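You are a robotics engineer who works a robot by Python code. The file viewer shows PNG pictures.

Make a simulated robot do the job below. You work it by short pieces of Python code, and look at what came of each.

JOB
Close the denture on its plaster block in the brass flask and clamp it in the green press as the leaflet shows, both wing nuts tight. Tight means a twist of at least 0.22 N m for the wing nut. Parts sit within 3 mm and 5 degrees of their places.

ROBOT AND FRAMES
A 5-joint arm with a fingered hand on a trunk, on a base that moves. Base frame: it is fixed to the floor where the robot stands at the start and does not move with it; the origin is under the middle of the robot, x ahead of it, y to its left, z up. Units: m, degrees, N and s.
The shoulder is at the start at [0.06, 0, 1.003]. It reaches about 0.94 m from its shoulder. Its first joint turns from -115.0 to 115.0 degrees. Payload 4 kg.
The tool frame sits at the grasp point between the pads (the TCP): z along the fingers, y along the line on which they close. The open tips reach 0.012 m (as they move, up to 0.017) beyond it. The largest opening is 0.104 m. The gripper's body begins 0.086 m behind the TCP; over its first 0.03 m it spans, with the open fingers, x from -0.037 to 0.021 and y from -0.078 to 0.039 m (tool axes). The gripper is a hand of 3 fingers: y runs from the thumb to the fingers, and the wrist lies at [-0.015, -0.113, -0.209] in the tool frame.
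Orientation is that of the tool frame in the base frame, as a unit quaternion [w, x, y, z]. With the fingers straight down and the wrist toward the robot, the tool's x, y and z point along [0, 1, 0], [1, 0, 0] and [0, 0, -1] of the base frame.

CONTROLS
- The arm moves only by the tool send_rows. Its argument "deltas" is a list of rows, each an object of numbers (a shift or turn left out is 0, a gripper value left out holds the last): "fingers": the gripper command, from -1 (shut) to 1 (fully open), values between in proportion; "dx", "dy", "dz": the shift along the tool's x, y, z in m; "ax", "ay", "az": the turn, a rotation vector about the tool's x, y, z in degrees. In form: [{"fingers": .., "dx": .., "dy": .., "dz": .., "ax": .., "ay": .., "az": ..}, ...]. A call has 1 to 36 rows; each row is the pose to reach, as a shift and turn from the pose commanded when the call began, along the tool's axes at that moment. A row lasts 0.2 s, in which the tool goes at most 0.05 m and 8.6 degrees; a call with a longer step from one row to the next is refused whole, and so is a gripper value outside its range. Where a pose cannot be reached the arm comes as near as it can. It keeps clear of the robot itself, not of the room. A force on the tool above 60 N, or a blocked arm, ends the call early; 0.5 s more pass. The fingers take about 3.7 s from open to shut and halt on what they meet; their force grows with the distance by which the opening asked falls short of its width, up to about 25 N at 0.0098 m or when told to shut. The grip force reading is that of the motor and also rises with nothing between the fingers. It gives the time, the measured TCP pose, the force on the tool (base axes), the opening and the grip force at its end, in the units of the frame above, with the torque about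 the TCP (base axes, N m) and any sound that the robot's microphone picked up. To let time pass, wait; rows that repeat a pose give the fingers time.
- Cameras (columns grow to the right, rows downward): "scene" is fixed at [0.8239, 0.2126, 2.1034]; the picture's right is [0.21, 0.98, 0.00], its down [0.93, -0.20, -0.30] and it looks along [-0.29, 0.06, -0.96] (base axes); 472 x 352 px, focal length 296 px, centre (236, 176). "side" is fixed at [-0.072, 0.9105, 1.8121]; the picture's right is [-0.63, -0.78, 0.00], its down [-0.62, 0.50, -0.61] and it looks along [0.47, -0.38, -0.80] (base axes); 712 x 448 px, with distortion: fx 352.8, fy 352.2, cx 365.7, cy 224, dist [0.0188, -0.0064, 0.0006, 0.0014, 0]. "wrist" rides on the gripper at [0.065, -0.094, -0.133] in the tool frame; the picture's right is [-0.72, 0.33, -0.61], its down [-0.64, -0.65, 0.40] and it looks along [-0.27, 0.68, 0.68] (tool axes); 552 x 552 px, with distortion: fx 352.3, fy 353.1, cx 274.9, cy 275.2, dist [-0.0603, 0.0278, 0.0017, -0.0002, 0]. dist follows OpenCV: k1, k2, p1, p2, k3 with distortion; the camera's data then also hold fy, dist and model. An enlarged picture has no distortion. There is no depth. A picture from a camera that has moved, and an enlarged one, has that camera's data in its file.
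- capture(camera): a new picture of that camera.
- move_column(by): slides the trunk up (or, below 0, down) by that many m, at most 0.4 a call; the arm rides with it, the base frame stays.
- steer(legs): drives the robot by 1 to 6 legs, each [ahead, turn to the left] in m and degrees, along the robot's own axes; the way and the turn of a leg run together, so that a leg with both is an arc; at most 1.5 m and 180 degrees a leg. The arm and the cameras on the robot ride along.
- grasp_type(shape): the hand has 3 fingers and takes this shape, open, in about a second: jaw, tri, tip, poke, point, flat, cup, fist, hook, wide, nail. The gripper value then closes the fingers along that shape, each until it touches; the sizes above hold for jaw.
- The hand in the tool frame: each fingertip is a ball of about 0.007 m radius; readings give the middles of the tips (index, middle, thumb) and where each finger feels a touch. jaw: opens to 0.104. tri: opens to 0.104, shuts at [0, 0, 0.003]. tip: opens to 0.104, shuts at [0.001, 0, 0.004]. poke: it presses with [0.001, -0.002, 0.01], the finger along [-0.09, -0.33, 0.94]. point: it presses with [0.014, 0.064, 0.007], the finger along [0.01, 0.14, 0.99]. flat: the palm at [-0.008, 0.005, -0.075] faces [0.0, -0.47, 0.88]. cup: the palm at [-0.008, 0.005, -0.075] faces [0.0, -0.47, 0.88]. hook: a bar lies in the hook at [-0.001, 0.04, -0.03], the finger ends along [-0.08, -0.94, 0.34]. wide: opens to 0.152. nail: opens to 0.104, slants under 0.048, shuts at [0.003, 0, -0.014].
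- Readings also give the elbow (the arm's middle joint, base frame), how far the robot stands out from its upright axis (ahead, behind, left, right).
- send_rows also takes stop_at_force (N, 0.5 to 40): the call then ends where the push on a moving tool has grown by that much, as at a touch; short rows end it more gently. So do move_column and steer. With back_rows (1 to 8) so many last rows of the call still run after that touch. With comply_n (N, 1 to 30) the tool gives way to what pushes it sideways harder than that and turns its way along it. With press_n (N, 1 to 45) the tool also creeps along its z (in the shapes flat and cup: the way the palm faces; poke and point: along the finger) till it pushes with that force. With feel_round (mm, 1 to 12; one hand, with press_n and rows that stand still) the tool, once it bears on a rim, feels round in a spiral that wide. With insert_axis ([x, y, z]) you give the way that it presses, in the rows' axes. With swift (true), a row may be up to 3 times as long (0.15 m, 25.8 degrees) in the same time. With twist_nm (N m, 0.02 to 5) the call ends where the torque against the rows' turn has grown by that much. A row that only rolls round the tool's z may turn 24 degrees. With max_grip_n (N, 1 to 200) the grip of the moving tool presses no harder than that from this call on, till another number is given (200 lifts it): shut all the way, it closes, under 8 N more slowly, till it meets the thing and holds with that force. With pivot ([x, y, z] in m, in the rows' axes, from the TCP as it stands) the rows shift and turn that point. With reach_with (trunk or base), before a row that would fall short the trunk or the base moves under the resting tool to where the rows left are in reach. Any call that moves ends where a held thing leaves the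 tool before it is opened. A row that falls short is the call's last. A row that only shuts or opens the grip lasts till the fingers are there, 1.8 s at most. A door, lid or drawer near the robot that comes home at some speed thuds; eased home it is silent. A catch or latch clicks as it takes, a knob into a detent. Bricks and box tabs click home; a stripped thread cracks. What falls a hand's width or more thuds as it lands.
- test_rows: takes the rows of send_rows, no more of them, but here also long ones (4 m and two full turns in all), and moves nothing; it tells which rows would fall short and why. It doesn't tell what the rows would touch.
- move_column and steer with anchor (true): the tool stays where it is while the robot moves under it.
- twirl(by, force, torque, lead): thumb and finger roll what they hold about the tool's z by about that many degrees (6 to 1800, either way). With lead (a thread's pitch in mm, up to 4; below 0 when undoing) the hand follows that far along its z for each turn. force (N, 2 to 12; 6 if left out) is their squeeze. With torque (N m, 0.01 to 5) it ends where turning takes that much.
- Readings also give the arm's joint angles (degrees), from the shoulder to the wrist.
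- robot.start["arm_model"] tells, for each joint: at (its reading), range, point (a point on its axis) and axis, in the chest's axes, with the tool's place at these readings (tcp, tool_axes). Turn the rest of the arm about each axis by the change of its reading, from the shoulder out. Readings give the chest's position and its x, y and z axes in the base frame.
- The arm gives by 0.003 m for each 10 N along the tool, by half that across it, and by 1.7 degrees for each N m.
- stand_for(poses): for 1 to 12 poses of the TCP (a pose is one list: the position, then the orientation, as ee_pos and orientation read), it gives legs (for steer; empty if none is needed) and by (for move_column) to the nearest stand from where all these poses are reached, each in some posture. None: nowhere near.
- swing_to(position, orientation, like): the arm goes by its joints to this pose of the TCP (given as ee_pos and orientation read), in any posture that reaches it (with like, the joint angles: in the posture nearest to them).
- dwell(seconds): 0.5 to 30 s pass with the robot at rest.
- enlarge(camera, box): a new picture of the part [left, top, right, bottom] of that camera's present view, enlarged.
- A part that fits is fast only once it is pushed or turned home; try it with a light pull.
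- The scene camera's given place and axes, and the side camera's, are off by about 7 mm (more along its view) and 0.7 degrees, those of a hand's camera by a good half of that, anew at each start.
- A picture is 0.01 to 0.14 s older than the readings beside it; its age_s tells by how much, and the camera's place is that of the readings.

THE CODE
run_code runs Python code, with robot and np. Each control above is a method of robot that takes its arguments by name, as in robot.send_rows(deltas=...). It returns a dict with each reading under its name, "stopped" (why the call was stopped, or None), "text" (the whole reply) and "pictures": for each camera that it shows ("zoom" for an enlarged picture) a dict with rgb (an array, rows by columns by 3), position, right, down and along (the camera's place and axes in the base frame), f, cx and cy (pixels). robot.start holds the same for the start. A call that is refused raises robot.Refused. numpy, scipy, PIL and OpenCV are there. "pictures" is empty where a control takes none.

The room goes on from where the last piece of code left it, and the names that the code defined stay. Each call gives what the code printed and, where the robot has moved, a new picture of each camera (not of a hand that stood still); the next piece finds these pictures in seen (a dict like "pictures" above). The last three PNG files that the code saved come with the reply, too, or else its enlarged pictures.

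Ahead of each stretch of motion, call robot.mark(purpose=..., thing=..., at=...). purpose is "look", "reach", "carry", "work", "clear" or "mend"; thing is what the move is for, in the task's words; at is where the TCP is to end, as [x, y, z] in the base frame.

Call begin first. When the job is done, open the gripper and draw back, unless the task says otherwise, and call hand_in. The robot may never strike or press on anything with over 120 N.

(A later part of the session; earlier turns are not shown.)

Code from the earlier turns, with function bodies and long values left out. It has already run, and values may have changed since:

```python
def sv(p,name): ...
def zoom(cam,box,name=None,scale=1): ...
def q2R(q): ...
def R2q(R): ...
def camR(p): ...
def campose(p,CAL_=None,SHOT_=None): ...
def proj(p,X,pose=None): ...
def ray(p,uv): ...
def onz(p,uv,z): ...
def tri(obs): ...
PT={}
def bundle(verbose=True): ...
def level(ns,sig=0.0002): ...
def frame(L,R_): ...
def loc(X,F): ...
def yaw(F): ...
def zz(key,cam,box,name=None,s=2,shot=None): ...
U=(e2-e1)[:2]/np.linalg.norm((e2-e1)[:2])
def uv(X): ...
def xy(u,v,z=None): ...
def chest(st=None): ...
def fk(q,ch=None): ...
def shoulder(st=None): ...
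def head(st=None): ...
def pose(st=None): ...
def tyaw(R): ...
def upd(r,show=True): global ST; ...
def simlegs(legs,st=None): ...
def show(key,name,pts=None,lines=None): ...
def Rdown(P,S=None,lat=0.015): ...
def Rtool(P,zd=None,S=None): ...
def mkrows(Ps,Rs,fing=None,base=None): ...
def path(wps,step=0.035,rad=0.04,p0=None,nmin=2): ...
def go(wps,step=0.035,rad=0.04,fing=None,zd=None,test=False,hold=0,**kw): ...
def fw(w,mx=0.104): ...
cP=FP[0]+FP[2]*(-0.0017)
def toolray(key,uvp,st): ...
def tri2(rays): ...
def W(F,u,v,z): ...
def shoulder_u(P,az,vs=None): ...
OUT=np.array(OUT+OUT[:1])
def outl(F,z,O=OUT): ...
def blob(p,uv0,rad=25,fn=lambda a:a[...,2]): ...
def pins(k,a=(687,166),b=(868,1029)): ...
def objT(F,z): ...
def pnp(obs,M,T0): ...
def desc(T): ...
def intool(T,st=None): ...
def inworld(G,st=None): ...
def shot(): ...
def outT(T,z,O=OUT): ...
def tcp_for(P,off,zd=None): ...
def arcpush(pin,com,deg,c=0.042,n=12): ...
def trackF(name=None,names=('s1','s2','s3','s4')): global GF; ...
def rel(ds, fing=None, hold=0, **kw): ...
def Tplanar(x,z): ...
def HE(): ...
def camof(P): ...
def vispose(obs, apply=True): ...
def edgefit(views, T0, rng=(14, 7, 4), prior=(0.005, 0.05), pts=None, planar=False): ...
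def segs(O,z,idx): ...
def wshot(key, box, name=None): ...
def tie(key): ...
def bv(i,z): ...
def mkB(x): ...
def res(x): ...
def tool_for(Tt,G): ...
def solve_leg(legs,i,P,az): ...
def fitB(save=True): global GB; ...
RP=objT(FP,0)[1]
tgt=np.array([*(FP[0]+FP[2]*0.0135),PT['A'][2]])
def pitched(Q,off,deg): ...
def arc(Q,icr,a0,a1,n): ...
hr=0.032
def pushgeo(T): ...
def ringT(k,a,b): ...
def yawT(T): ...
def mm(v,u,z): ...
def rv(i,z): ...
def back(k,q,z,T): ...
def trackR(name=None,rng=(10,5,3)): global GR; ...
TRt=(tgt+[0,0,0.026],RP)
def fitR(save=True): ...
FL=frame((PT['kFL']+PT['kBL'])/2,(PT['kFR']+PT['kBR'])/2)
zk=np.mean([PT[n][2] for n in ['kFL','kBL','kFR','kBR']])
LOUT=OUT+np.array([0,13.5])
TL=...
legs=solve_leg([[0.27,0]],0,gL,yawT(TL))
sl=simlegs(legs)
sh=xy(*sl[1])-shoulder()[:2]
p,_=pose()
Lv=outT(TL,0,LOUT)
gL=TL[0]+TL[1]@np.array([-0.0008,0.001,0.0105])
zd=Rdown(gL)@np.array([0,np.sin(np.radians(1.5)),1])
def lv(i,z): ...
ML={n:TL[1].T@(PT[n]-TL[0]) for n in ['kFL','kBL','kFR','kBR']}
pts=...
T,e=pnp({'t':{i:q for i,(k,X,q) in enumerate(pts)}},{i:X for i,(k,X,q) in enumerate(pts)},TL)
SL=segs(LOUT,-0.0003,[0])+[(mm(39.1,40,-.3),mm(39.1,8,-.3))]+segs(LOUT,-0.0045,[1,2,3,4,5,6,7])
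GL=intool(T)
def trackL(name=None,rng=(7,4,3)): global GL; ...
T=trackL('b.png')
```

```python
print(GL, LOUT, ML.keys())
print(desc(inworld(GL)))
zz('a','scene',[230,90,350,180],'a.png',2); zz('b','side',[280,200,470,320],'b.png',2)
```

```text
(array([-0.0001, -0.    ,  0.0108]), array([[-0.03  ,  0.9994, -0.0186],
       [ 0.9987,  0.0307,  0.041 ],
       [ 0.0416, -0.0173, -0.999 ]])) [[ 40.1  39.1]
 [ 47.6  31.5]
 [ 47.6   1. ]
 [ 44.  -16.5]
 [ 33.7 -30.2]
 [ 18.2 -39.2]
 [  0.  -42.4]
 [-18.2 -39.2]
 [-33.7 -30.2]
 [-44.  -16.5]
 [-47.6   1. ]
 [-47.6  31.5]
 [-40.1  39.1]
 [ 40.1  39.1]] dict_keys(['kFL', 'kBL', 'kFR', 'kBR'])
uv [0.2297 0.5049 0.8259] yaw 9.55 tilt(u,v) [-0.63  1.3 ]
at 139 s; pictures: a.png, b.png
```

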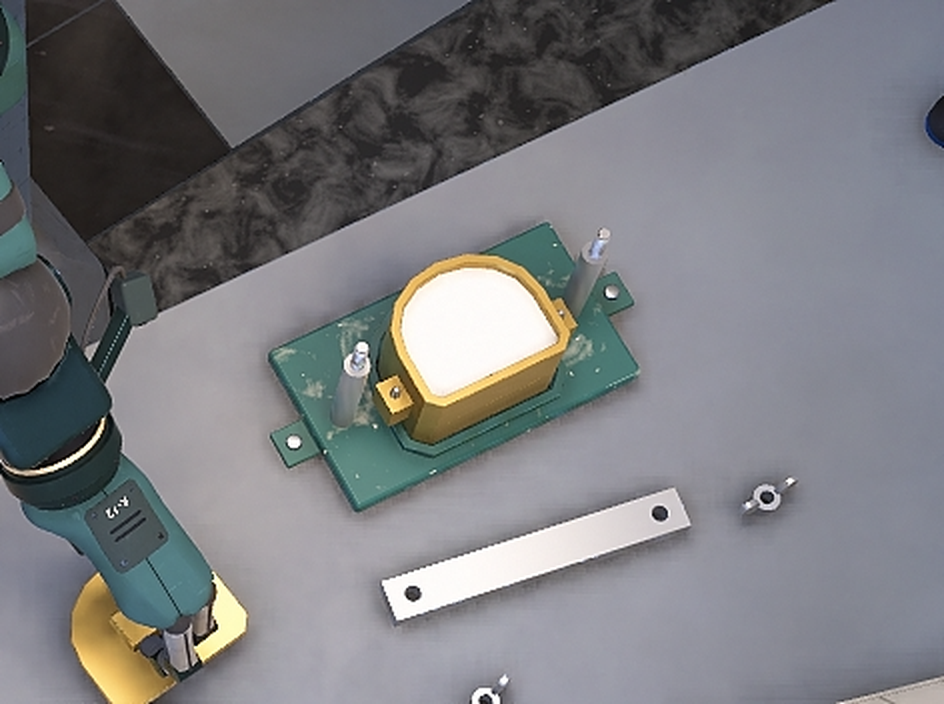

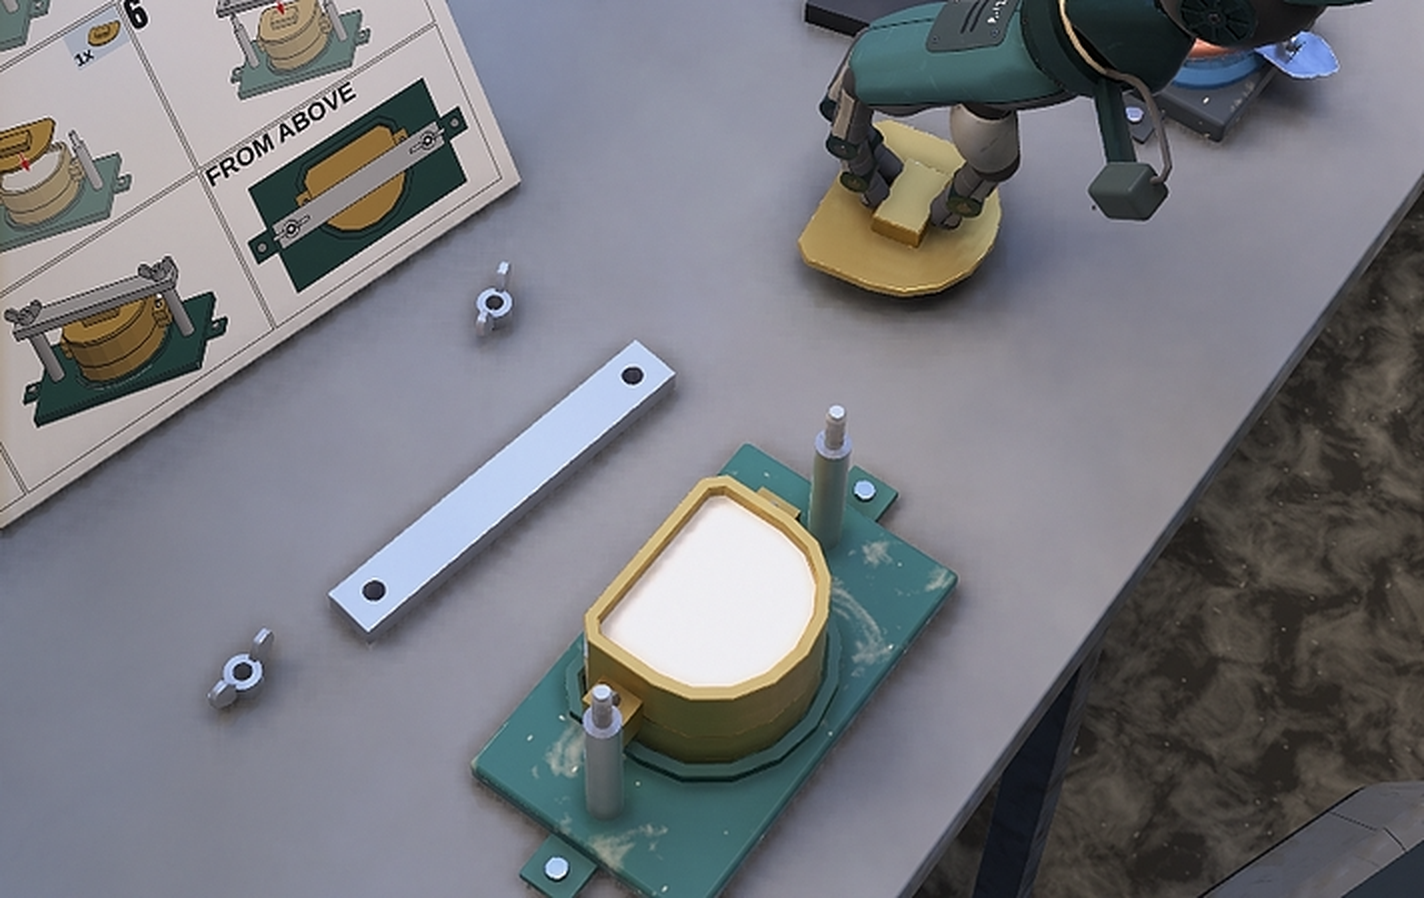

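```python
TLt=(tgt+RP@np.array([-0.0135,0,0.0625]),RP)
Pt=TLt[0]+np.array([0,0,0.0108]); print(uv(Pt))
legs=solve_leg([[-0.33,0]],0,Pt,1.6); print(legs,simlegs(legs))
s1=simlegs(legs)[1]; ds=xy(s1[0],s1[1],0)[:2]-shoulder()[:2]
Pw=Pt.copy(); Pw[:2]-=ds; Pw[2]=0.952; print(uv(Pw))
p,R=pose()
Ps=path([p+[0,0,0.03],Pw],step=0.014,rad=0.03); print(len(Ps))
robot.mark(purpose='carry',thing='flask lid',at=Pt.tolist())
rel([P-p for P in Ps])
T=trackL('t.png')
```

```text
[0.4692 0.4409 0.8864]
[[-0.3292589262198136, 0]] (array([ 0.4995, -0.0645]), array([ 0.4404, -0.0542]), np.float64(-80.0830936477049))
[0.1449 0.4977 0.952 ]
13
t 142.0 stopped None | tcp uv [0.144  0.4972 0.9505] yaw 1.54 zdir [ 0.0006  0.02   -0.9998] | F [-0.3 -0.4 -6.7] T [0.017 0.015 0.01 ] | w 0.0166 g 21.2
   q [-81.6, 5.4, 0.0, 120.9, 0.0, 15.6, -0.1] shoulder [0.116  0.0024 1.0039] head -80.08 tips [[0.0051, 0.0165, 0.0038], [-0.0109, 0.0167, 0.0038], [0.0003, -0.0169, 0.0034]] {'touch': [[0.0052, 0.0123, 0.0046], [-0.0111, 0.0117, 0.0035], [-0.0001, -0.0121, 0.0035]], "joints allow a turn about the tool's z of": [0.0, 0.0]}
edgefit n 81 med 0.48 uv [0.1437 0.4975 0.9396] yaw 1.18 tilt(u,v) [-1.45  1.36]
in tool [-0.241   0.0836 10.8743] theta 0.37
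kFL [470. 515.]; kBL [530. 388.]; kFR [681. 684.]; kBR [720. 554.];
at 142 s; pictures: scene, wrist, side, t.png
```

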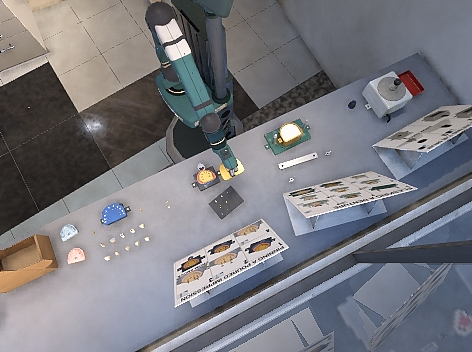

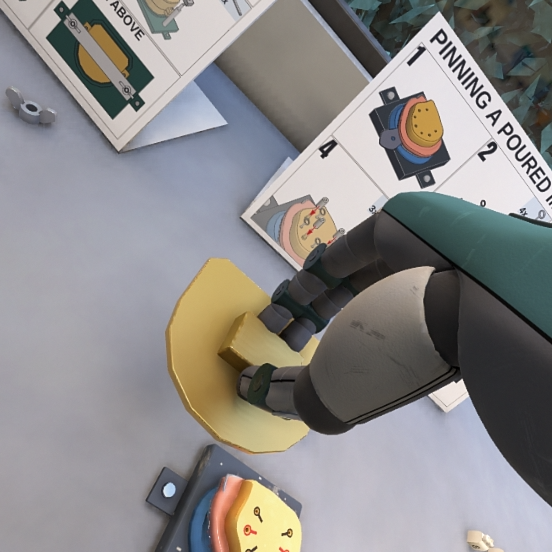

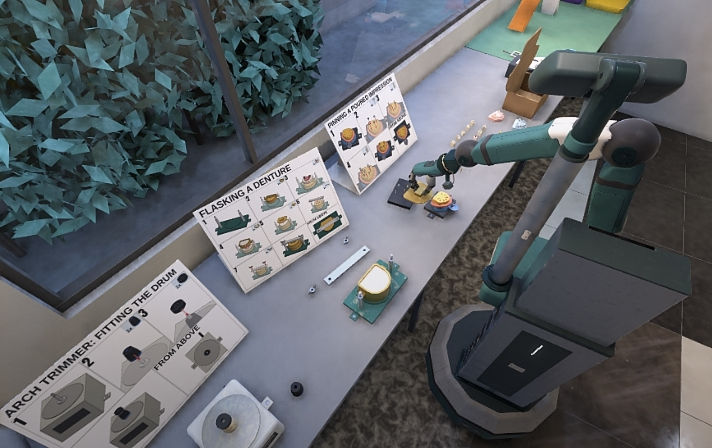

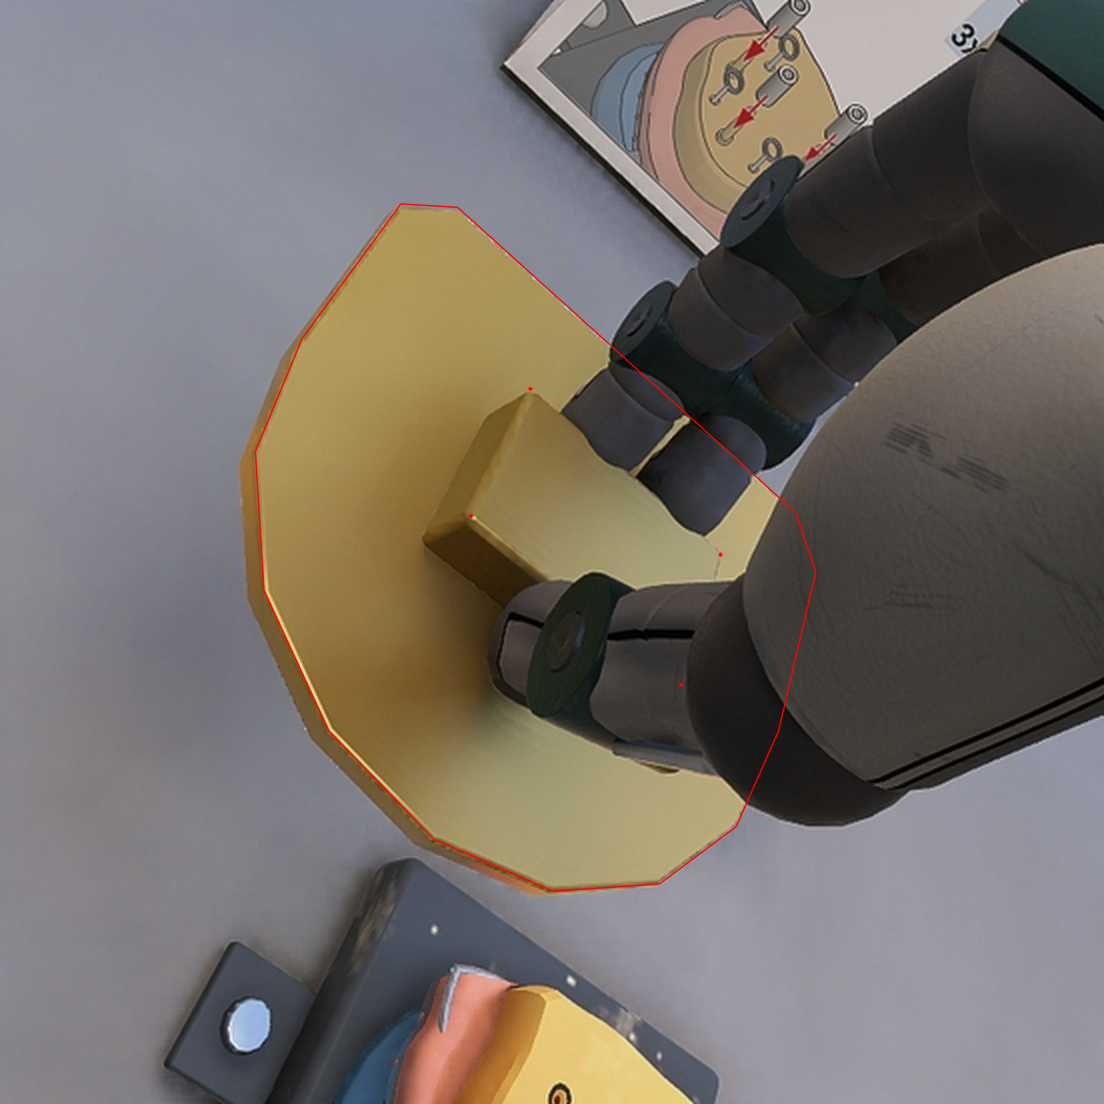

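```python
legs=solve_leg([[-0.33,0]],0,Pt,0.5); print(legs)
upd(robot.steer(legs=legs))
T=trackL('t.png')
show('t','t.png',{n:PT[n] for n in ['studL','studR']},[outT(T,0,LOUT)])
print(PT.keys())
```

```text
[[-0.33887815572163266, 0]]
t 144.3 stopped None | tcp uv [0.4746 0.4388 0.9506] yaw 1.54 zdir [ 0.0006  0.02   -0.9998] | F [-0.3 -1.2 -6.6] T [0.051 0.003 0.04 ] | w 0.0166 g 20.5
   q [-81.5, 5.4, 0.0, 120.8, 0.0, 15.6, -0.2] shoulder [ 0.4472 -0.0555  1.0025] head -80.08 tips [[0.0051, 0.0165, 0.0038], [-0.0109, 0.0167, 0.0038], [0.0003, -0.0169, 0.0034]] {'touch': [[0.0047, 0.0123, 0.004], [-0.0108, 0.0121, 0.0041], [0.0, -0.0124, 0.0025]]}
edgefit n 80 med 0.36 uv [0.4743 0.4388 0.9403] yaw 1.16 tilt(u,v) [-0.72  1.77]
in tool [-0.2312 -0.1998 10.2535] theta 0.39
kFL [471. 515.]; kBL [530. 388.]; kFR [684. 683.]; kBR [723. 553.]; 
studL [ 83. 295.]; studR [809. 871.]; 
dict_keys(['A', 'B', 'C', 'D', 'E', 'F', 'G', 'H', 'I', 'J', 'K', 'b1', 'b2', 'b3', 'b4', 'barL', 'barR', 'kBL', 'kBR', 'kFL', 'kFR', 'nutR', 'pinL', 'pinR', 'rc1', 'rc2', 'rc3', 'rh1', 'scrL', 'scrR', 'studL', 'studR', 'ball', 'blk', 'gpin', 'hubD', 'hubP', 'scr3', 'scr4', 'sleeve', 'nutL', 's1', 's2', 's3', 's4', 's5', 's6'])
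at 144 s; pictures: scene, wrist, side, t.png
```

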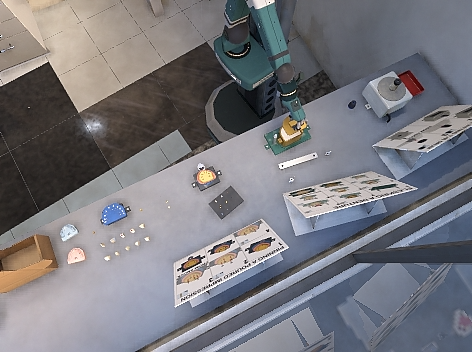

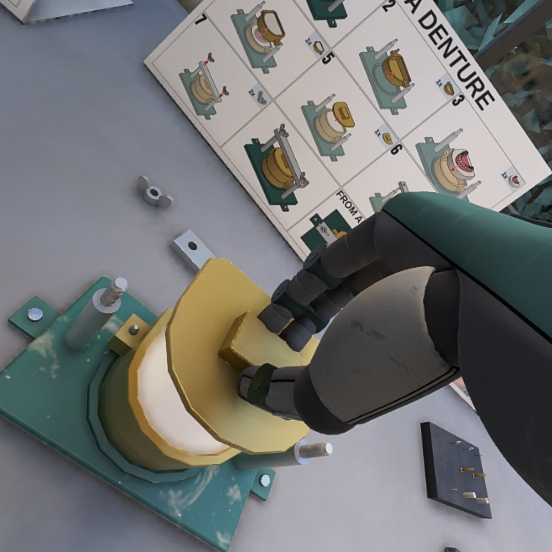

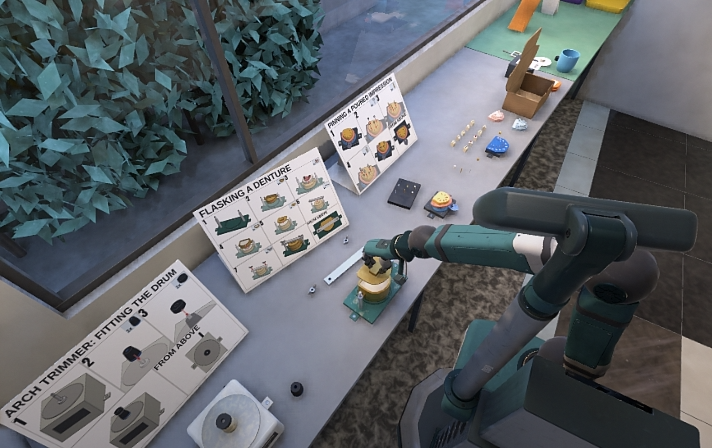

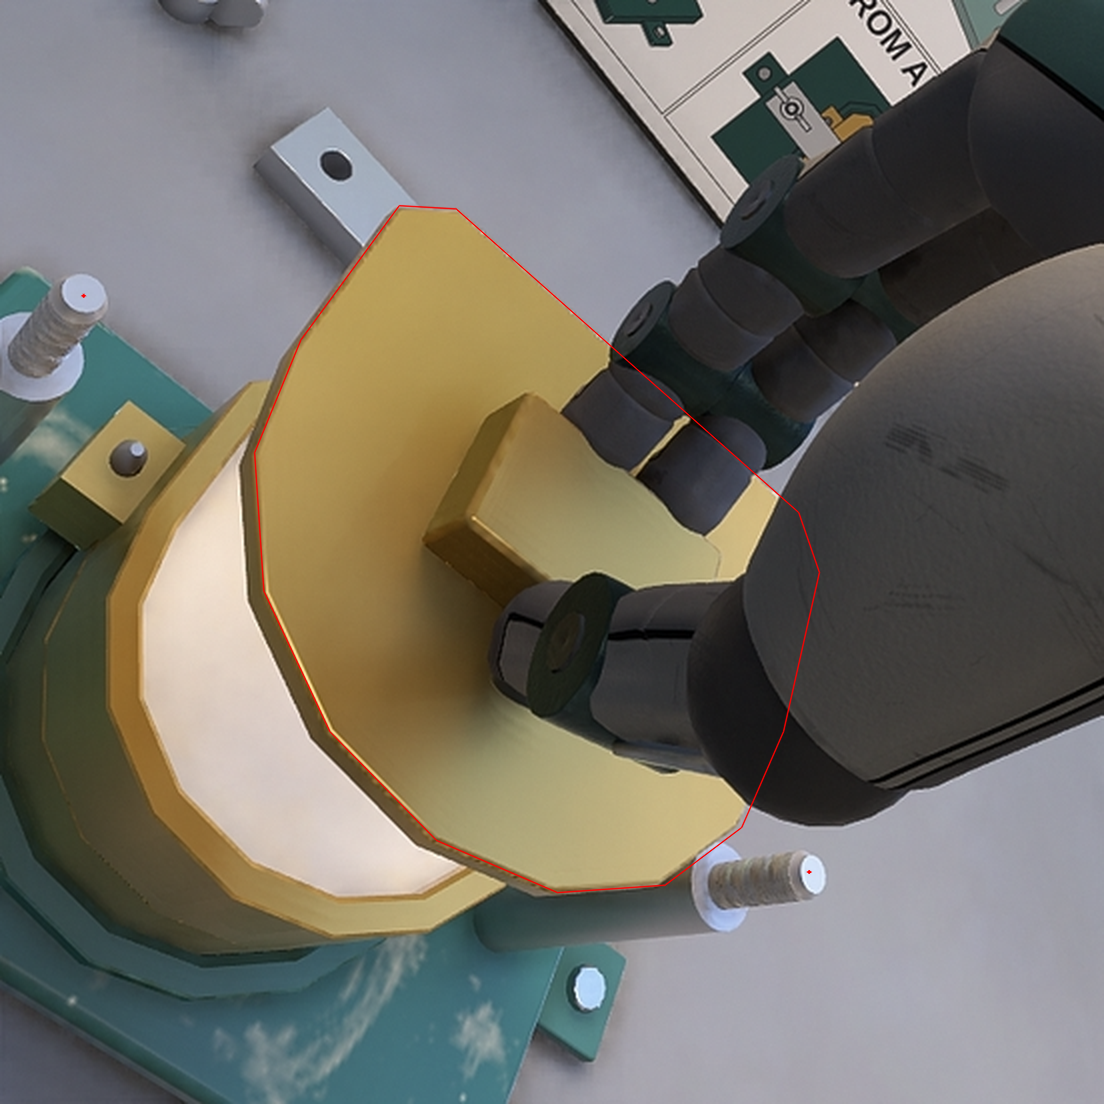

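```python
wshot('nL1',[120,155,200,235]); wshot('bar1',[160,210,240,290])
vispose([('t',PT['studL'],(83,295)),('t',PT['studR'],(812,874)),('t',PT['scrR'],(590,988))])
p,R=pose(); T=inworld(GL); d=TLt[0]+[0,0,0.011]-T[0]; print(uv(d))
Ps=path([p+d*[1,1,0.5],p+d],step=0.014,rad=0.02)
rel([P-p for P in Ps])
T=trackL()
zz('sc','scene',[262,108,322,153],None,3); zz('si','side',[335,250,430,310],None,2)
for k in ['t','sc','si']: show(k,k+'.png',{n:PT[n] for n in ['studL','studR']},[outT(T,0,LOUT),outT(TLt,-0.0045,LOUT)])
```

```text
vis tcp [0.4746 0.4391 0.95  ] yaw 1.60 zdir [ 0.0007  0.02   -0.9998] rms 0.57
[-0.0051  0.0018 -0.0532]
t 145.8 stopped None | tcp uv [0.4685 0.4396 0.8972] yaw 1.06 zdir [-0.0035  0.0181 -0.9998] | F [ 0.6 -1.1 -6.6] T [0.019 0.005 0.03 ] | w 0.0166 g 20.9
   q [-80.8, 11.0, 0.0, 124.0, 0.0, 7.0, -0.3] shoulder [ 0.4475 -0.0555  1.0025] head -80.08 tips [[0.0051, 0.0165, 0.0038], [-0.0109, 0.0167, 0.0038], [0.0003, -0.0169, 0.0034]] {'touch': [[0.0043, 0.0119, 0.0039], [-0.0113, 0.0124, 0.0047], [0.0002, -0.0121, 0.003]], "joints allow a turn about the tool's z of": [0.0, 0.0]}
edgefit n 77 med 0.64 uv [0.4683 0.4397 0.8868] yaw 0.48 tilt(u,v) [0.04 1.18]
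in tool [-0.1507 -0.0733 10.3889] theta 0.58
studL [184.  77.]; studR [1041.  816.]; 
studL [1057.  281.]; studR [331. 621.]; 
studL [377. 634.]; studR [847.  76.];
at 146 s; pictures: scene, wrist, side, t.png, sc.png, si.png
```

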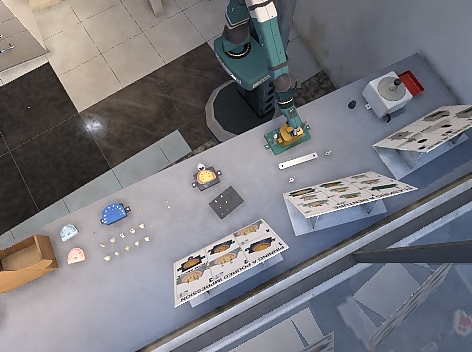

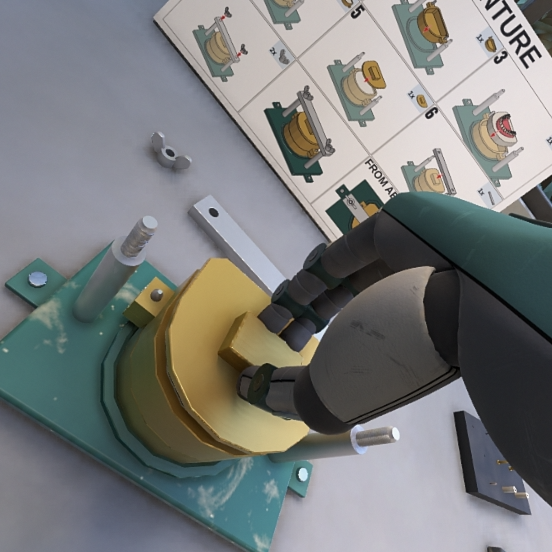

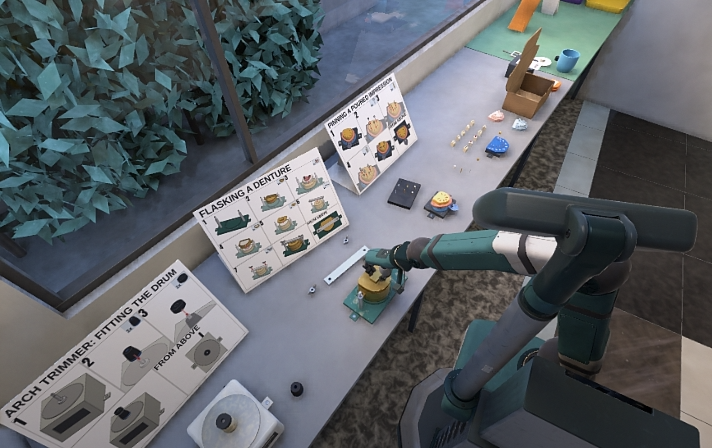

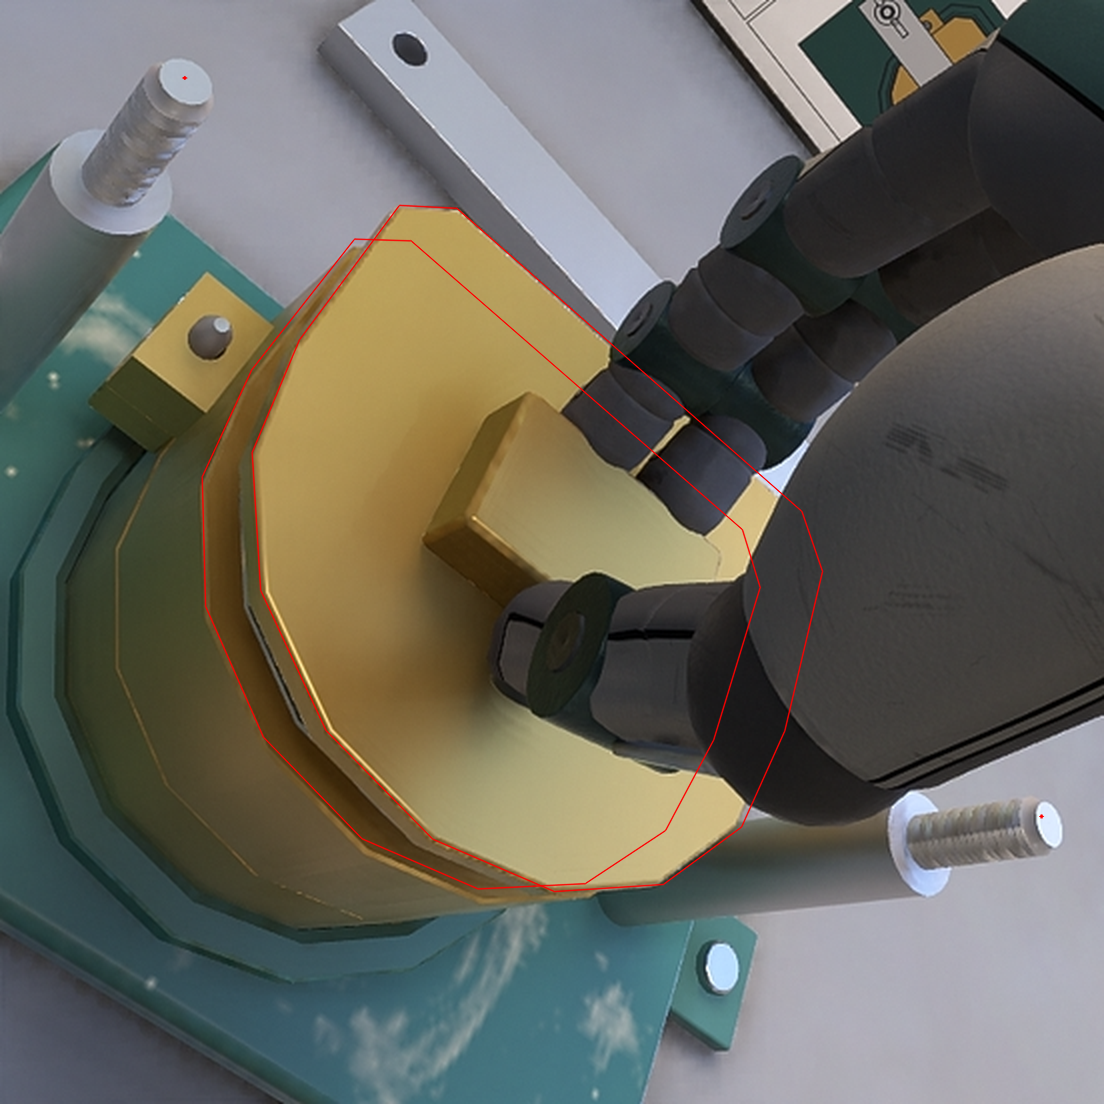

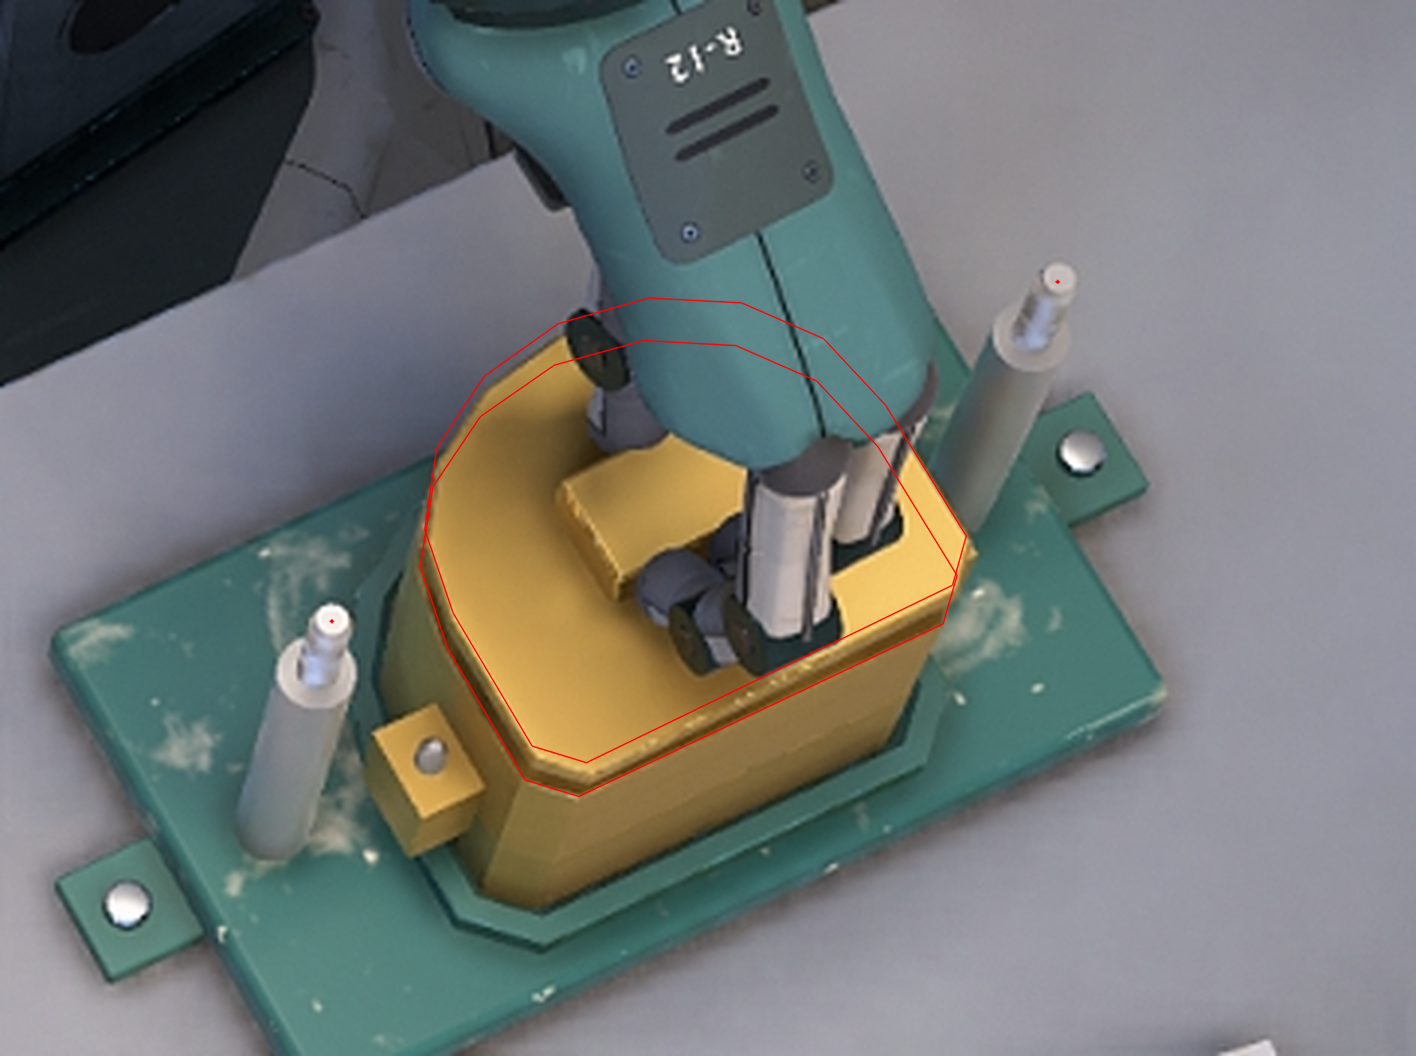

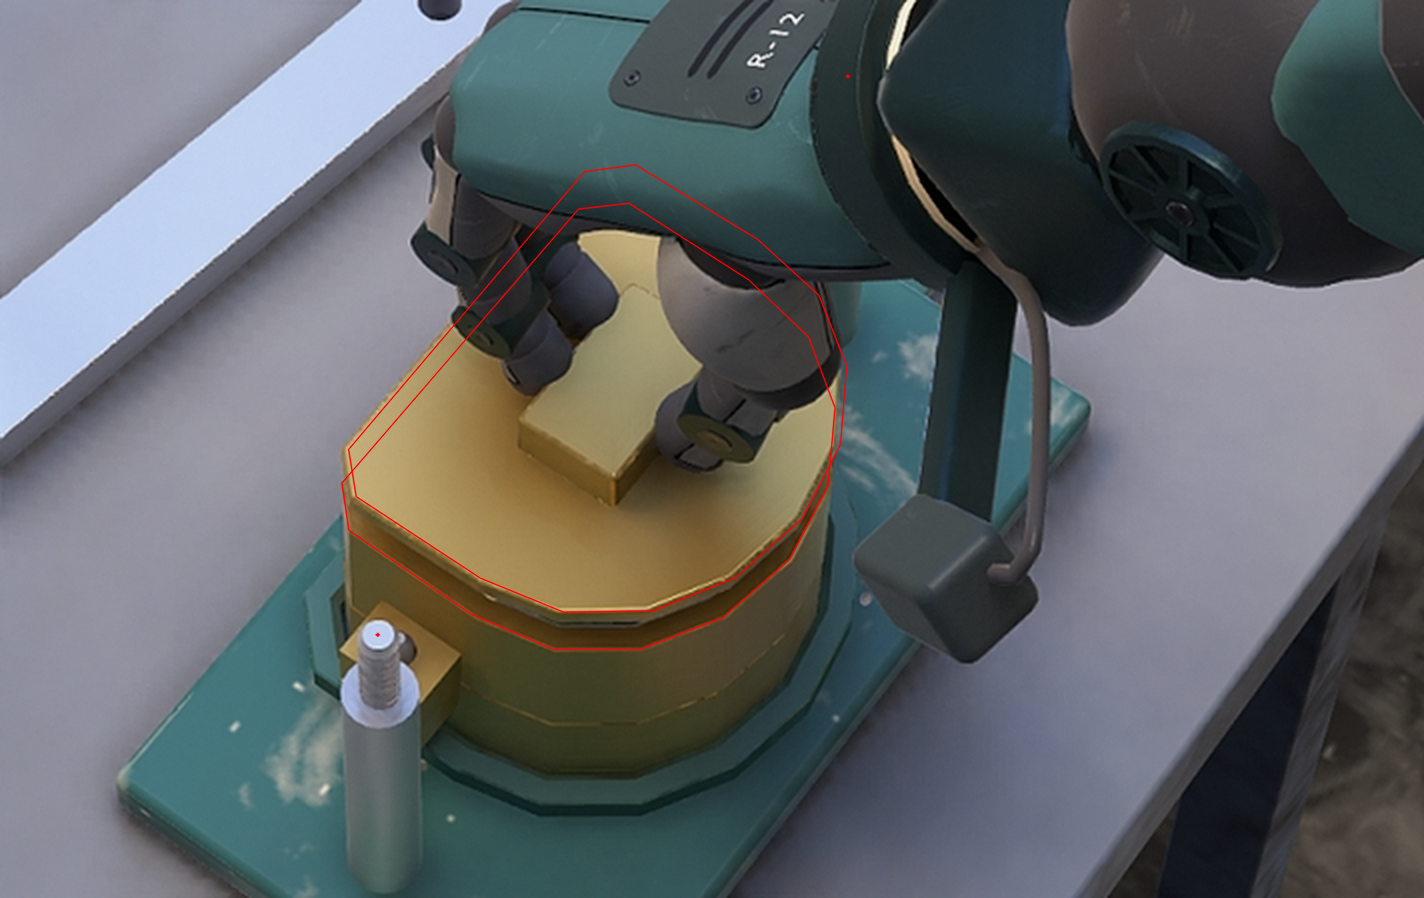

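```python
wshot('nL2',[135,115,205,185])
vispose([('t',PT['studL'],(184,81)),('t',PT['studR'],(1047,824)),('t',PT['scrR'],(720,966))])
V={'t':SL,'sc':segs(LOUT,0,[7,8,9,10,11,12,0,1]),'si':segs(LOUT,0,[0,1,2,3,4,5,6])}
Tl=edgefit(V,inworld(GL),(7,4,3))
Tl2=edgefit({k:V[k] for k in ['sc','si']},Tl,(5,3))
Vr={'t':segs(LOUT,0,[2,3,4,5,6]),'sc':segs(LOUT,0,[10,11,12]),'si':segs(LOUT,0,[1,2,3,4,5])}
Tr=edgefit(Vr,(TLt[0]-[0,0,0.0045],RP),(5,3))
for k in ['t','sc','si']: show(k,k+'.png',None,[outT(Tl,0,LOUT),outT(Tr,0,LOUT)])
```

```text
vis tcp [0.4688 0.4406 0.8966] yaw 1.08 zdir [-0.0038  0.0185 -0.9998] rms 0.66
Traceback (most recent call last):
  File "code69", line 4, in <module>
    Tl=edgefit(V,inworld(GL),(7,4,3))
  File "code39", line 28, in edgefit
    print('edgefit n',len(so.fun)-6,'med %.2f'%np.median(np.abs(so.fun[:-6])),desc(T))
                                                                              ~~~~^^^
  File "code25", line 15, in desc
    def desc(T): return 'uv %s yaw %.2f tilt(u,v) %s'%(uv(T[0]),np.degrees(np.arctan2(T[1][1,0],T[1][0,0]))-BY,np.degrees(uv(T[1][:,2])[:2]).round(2))
                                                       ~~^^^^^^
  File "code10", line 5, in uv
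    def uv(X): return np.array([X[:2]@U,X[:2]@V]+list(X[2:]))
                                        ~~~~~^~
ValueError: matmul: Input operand 1 does not have enough dimensions (has 0, gufunc core with signature (n?,k),(k,m?)->(n?,m?) requires 1)
at 146 s; pictures: 244_zoom.png
```

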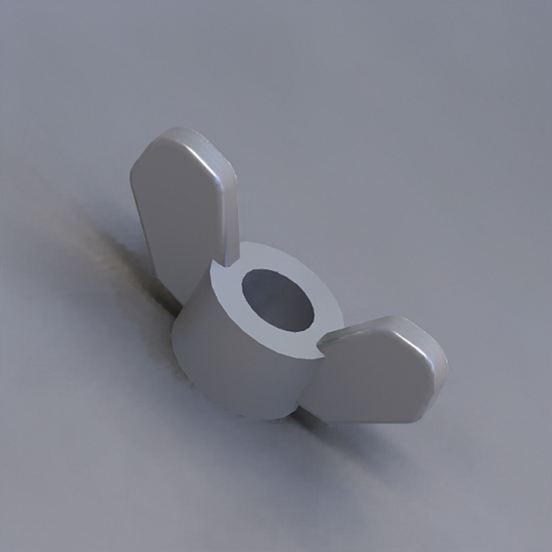

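```python
VW=V; V=np.array([U[1],-U[0]]); print(V,np.degrees(np.arctan2(V[1],V[0])),uv(PT['studL']))
Tl=edgefit(VW,inworld(GL),(7,4,3))
Tl2=edgefit({k:VW[k] for k in ['sc','si']},Tl,(5,3))
Vr={'t':segs(LOUT,0,[2,3,4,5,6]),'sc':segs(LOUT,0,[10,11,12]),'si':segs(LOUT,0,[1,2,3,4,5])}
Tr=edgefit(Vr,(TLt[0]-[0,0,0.0045],RP),(5,3))
for k in ['t','sc','si']: show(k,k+'.png',None,[outT(Tl,0,LOUT),outT(Tr,0,LOUT)])
```

```text
[0.9697 0.2444] 14.143899700703097 [0.5473 0.4411 0.9115]
edgefit n 183 med 0.86 uv [0.4684 0.4412 0.8851] yaw 0.96 tilt(u,v) [-0.91  0.6 ]
edgefit n 105 med 1.02 uv [0.4682 0.4413 0.885 ] yaw 1.33 tilt(u,v) [-0.79  0.18]
edgefit n 116 med 0.49 uv [0.4694 0.4403 0.8713] yaw -0.11 tilt(u,v) [-0.41  2.59]
at 146 s; pictures: t.png, sc.png, si.png
```

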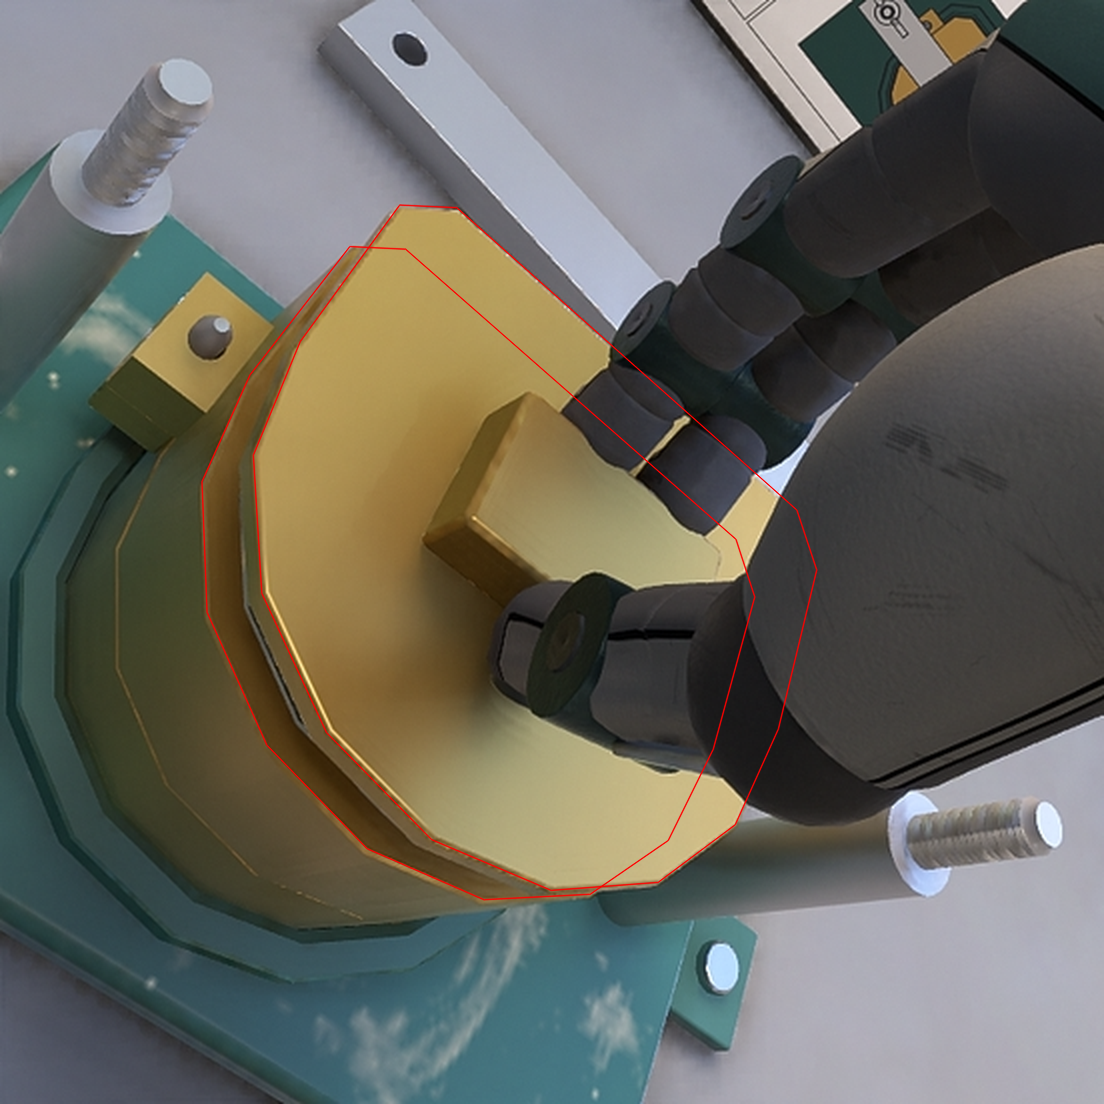

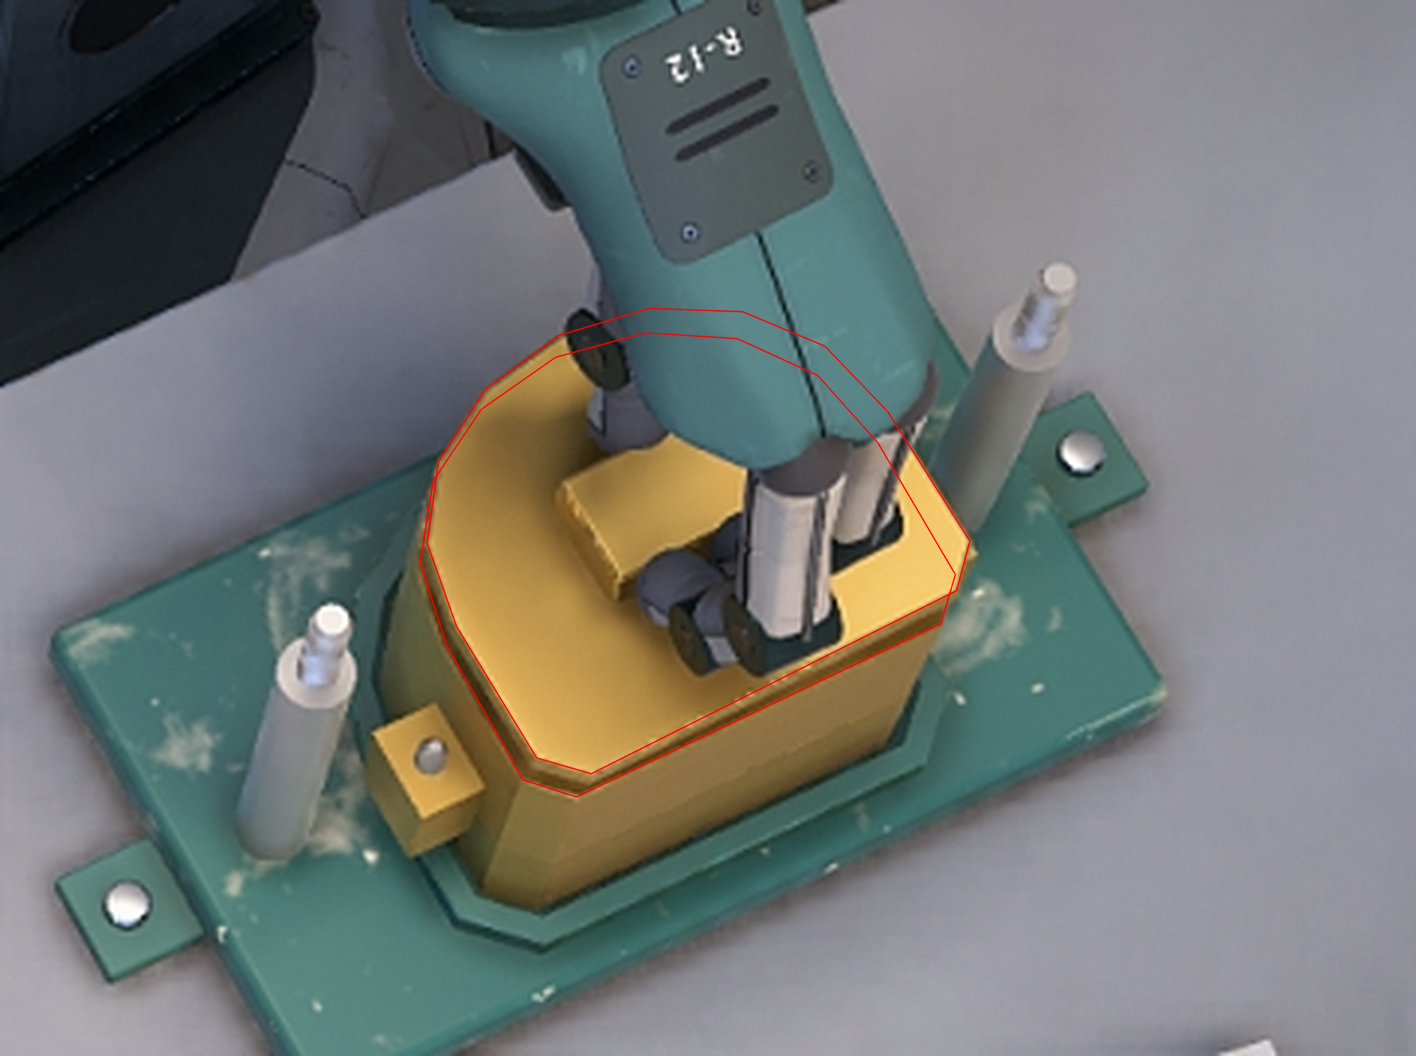

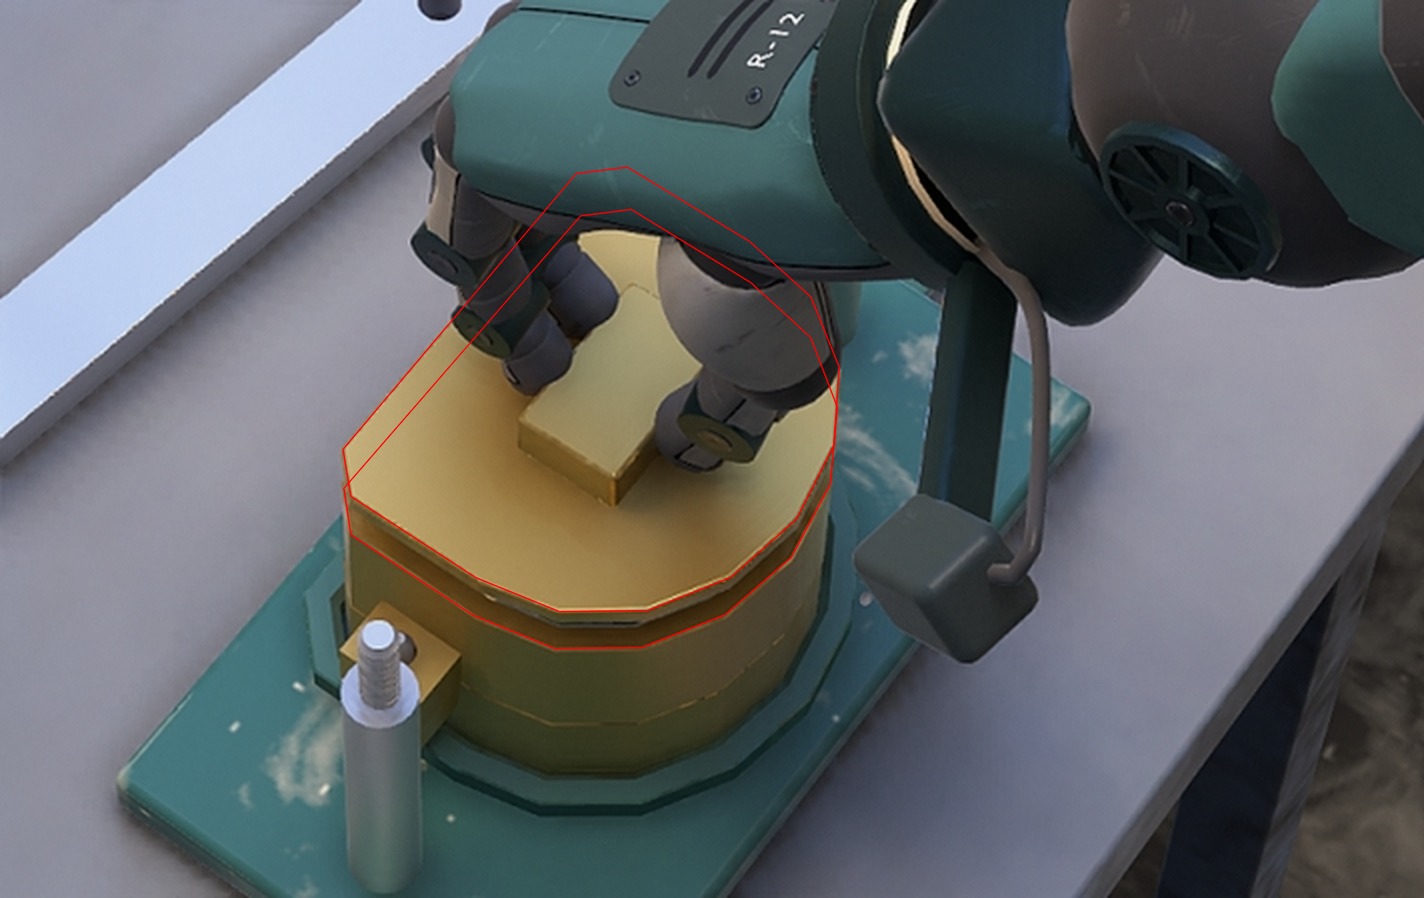

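```python
d=xy(0.0008,-0.0004,0)
rel([d+[0,0,-z] for z in [0.002,0.0045,0.007,0.009,0.0105,0.012]],stop_at_force=9)
T=trackL()
zz('sc','scene',[262,108,322,153],None,3); zz('si','side',[335,250,430,310],None,2)
Tl=edgefit(VW,inworld(GL),(7,4,3))
for k in ['t','sc','si']: show(k,k+'.png')
```

```text
t 147.4 stopped None | tcp uv [0.4705 0.4402 0.8881] yaw 1.13 zdir [-0.0038  0.0209 -0.9998] | F [-0.1  0.2 -1.7] T [-0.027 -0.017  0.05 ] | w 0.0167 g 21.2
   q [-80.9, 12.2, 0.0, 124.5, 0.0, 5.2, -0.3] shoulder [ 0.4472 -0.0555  1.0029] head -80.08 tips [[0.0051, 0.0165, 0.0038], [-0.0109, 0.0162, 0.0038], [0.0003, -0.0169, 0.0034]] {'touch': [[0.0042, 0.0128, 0.0043], [-0.0115, 0.0116, 0.0041], [-0.0004, -0.0112, 0.0039]], "joints allow a turn about the tool's z of": [0.0, 0.0]}
edgefit n 67 med 0.46 uv [0.4698 0.4399 0.8779] yaw -0.40 tilt(u,v) [ 1.08 -0.23]
in tool [-0.5991 -0.5665 10.1933] theta 1.53
edgefit n 126 med 1.17 uv [0.4692 0.4405 0.8768] yaw -0.46 tilt(u,v) [ 1.18 -0.81]
at 147 s; pictures: scene, wrist, side, t.png, sc.png, si.png
```

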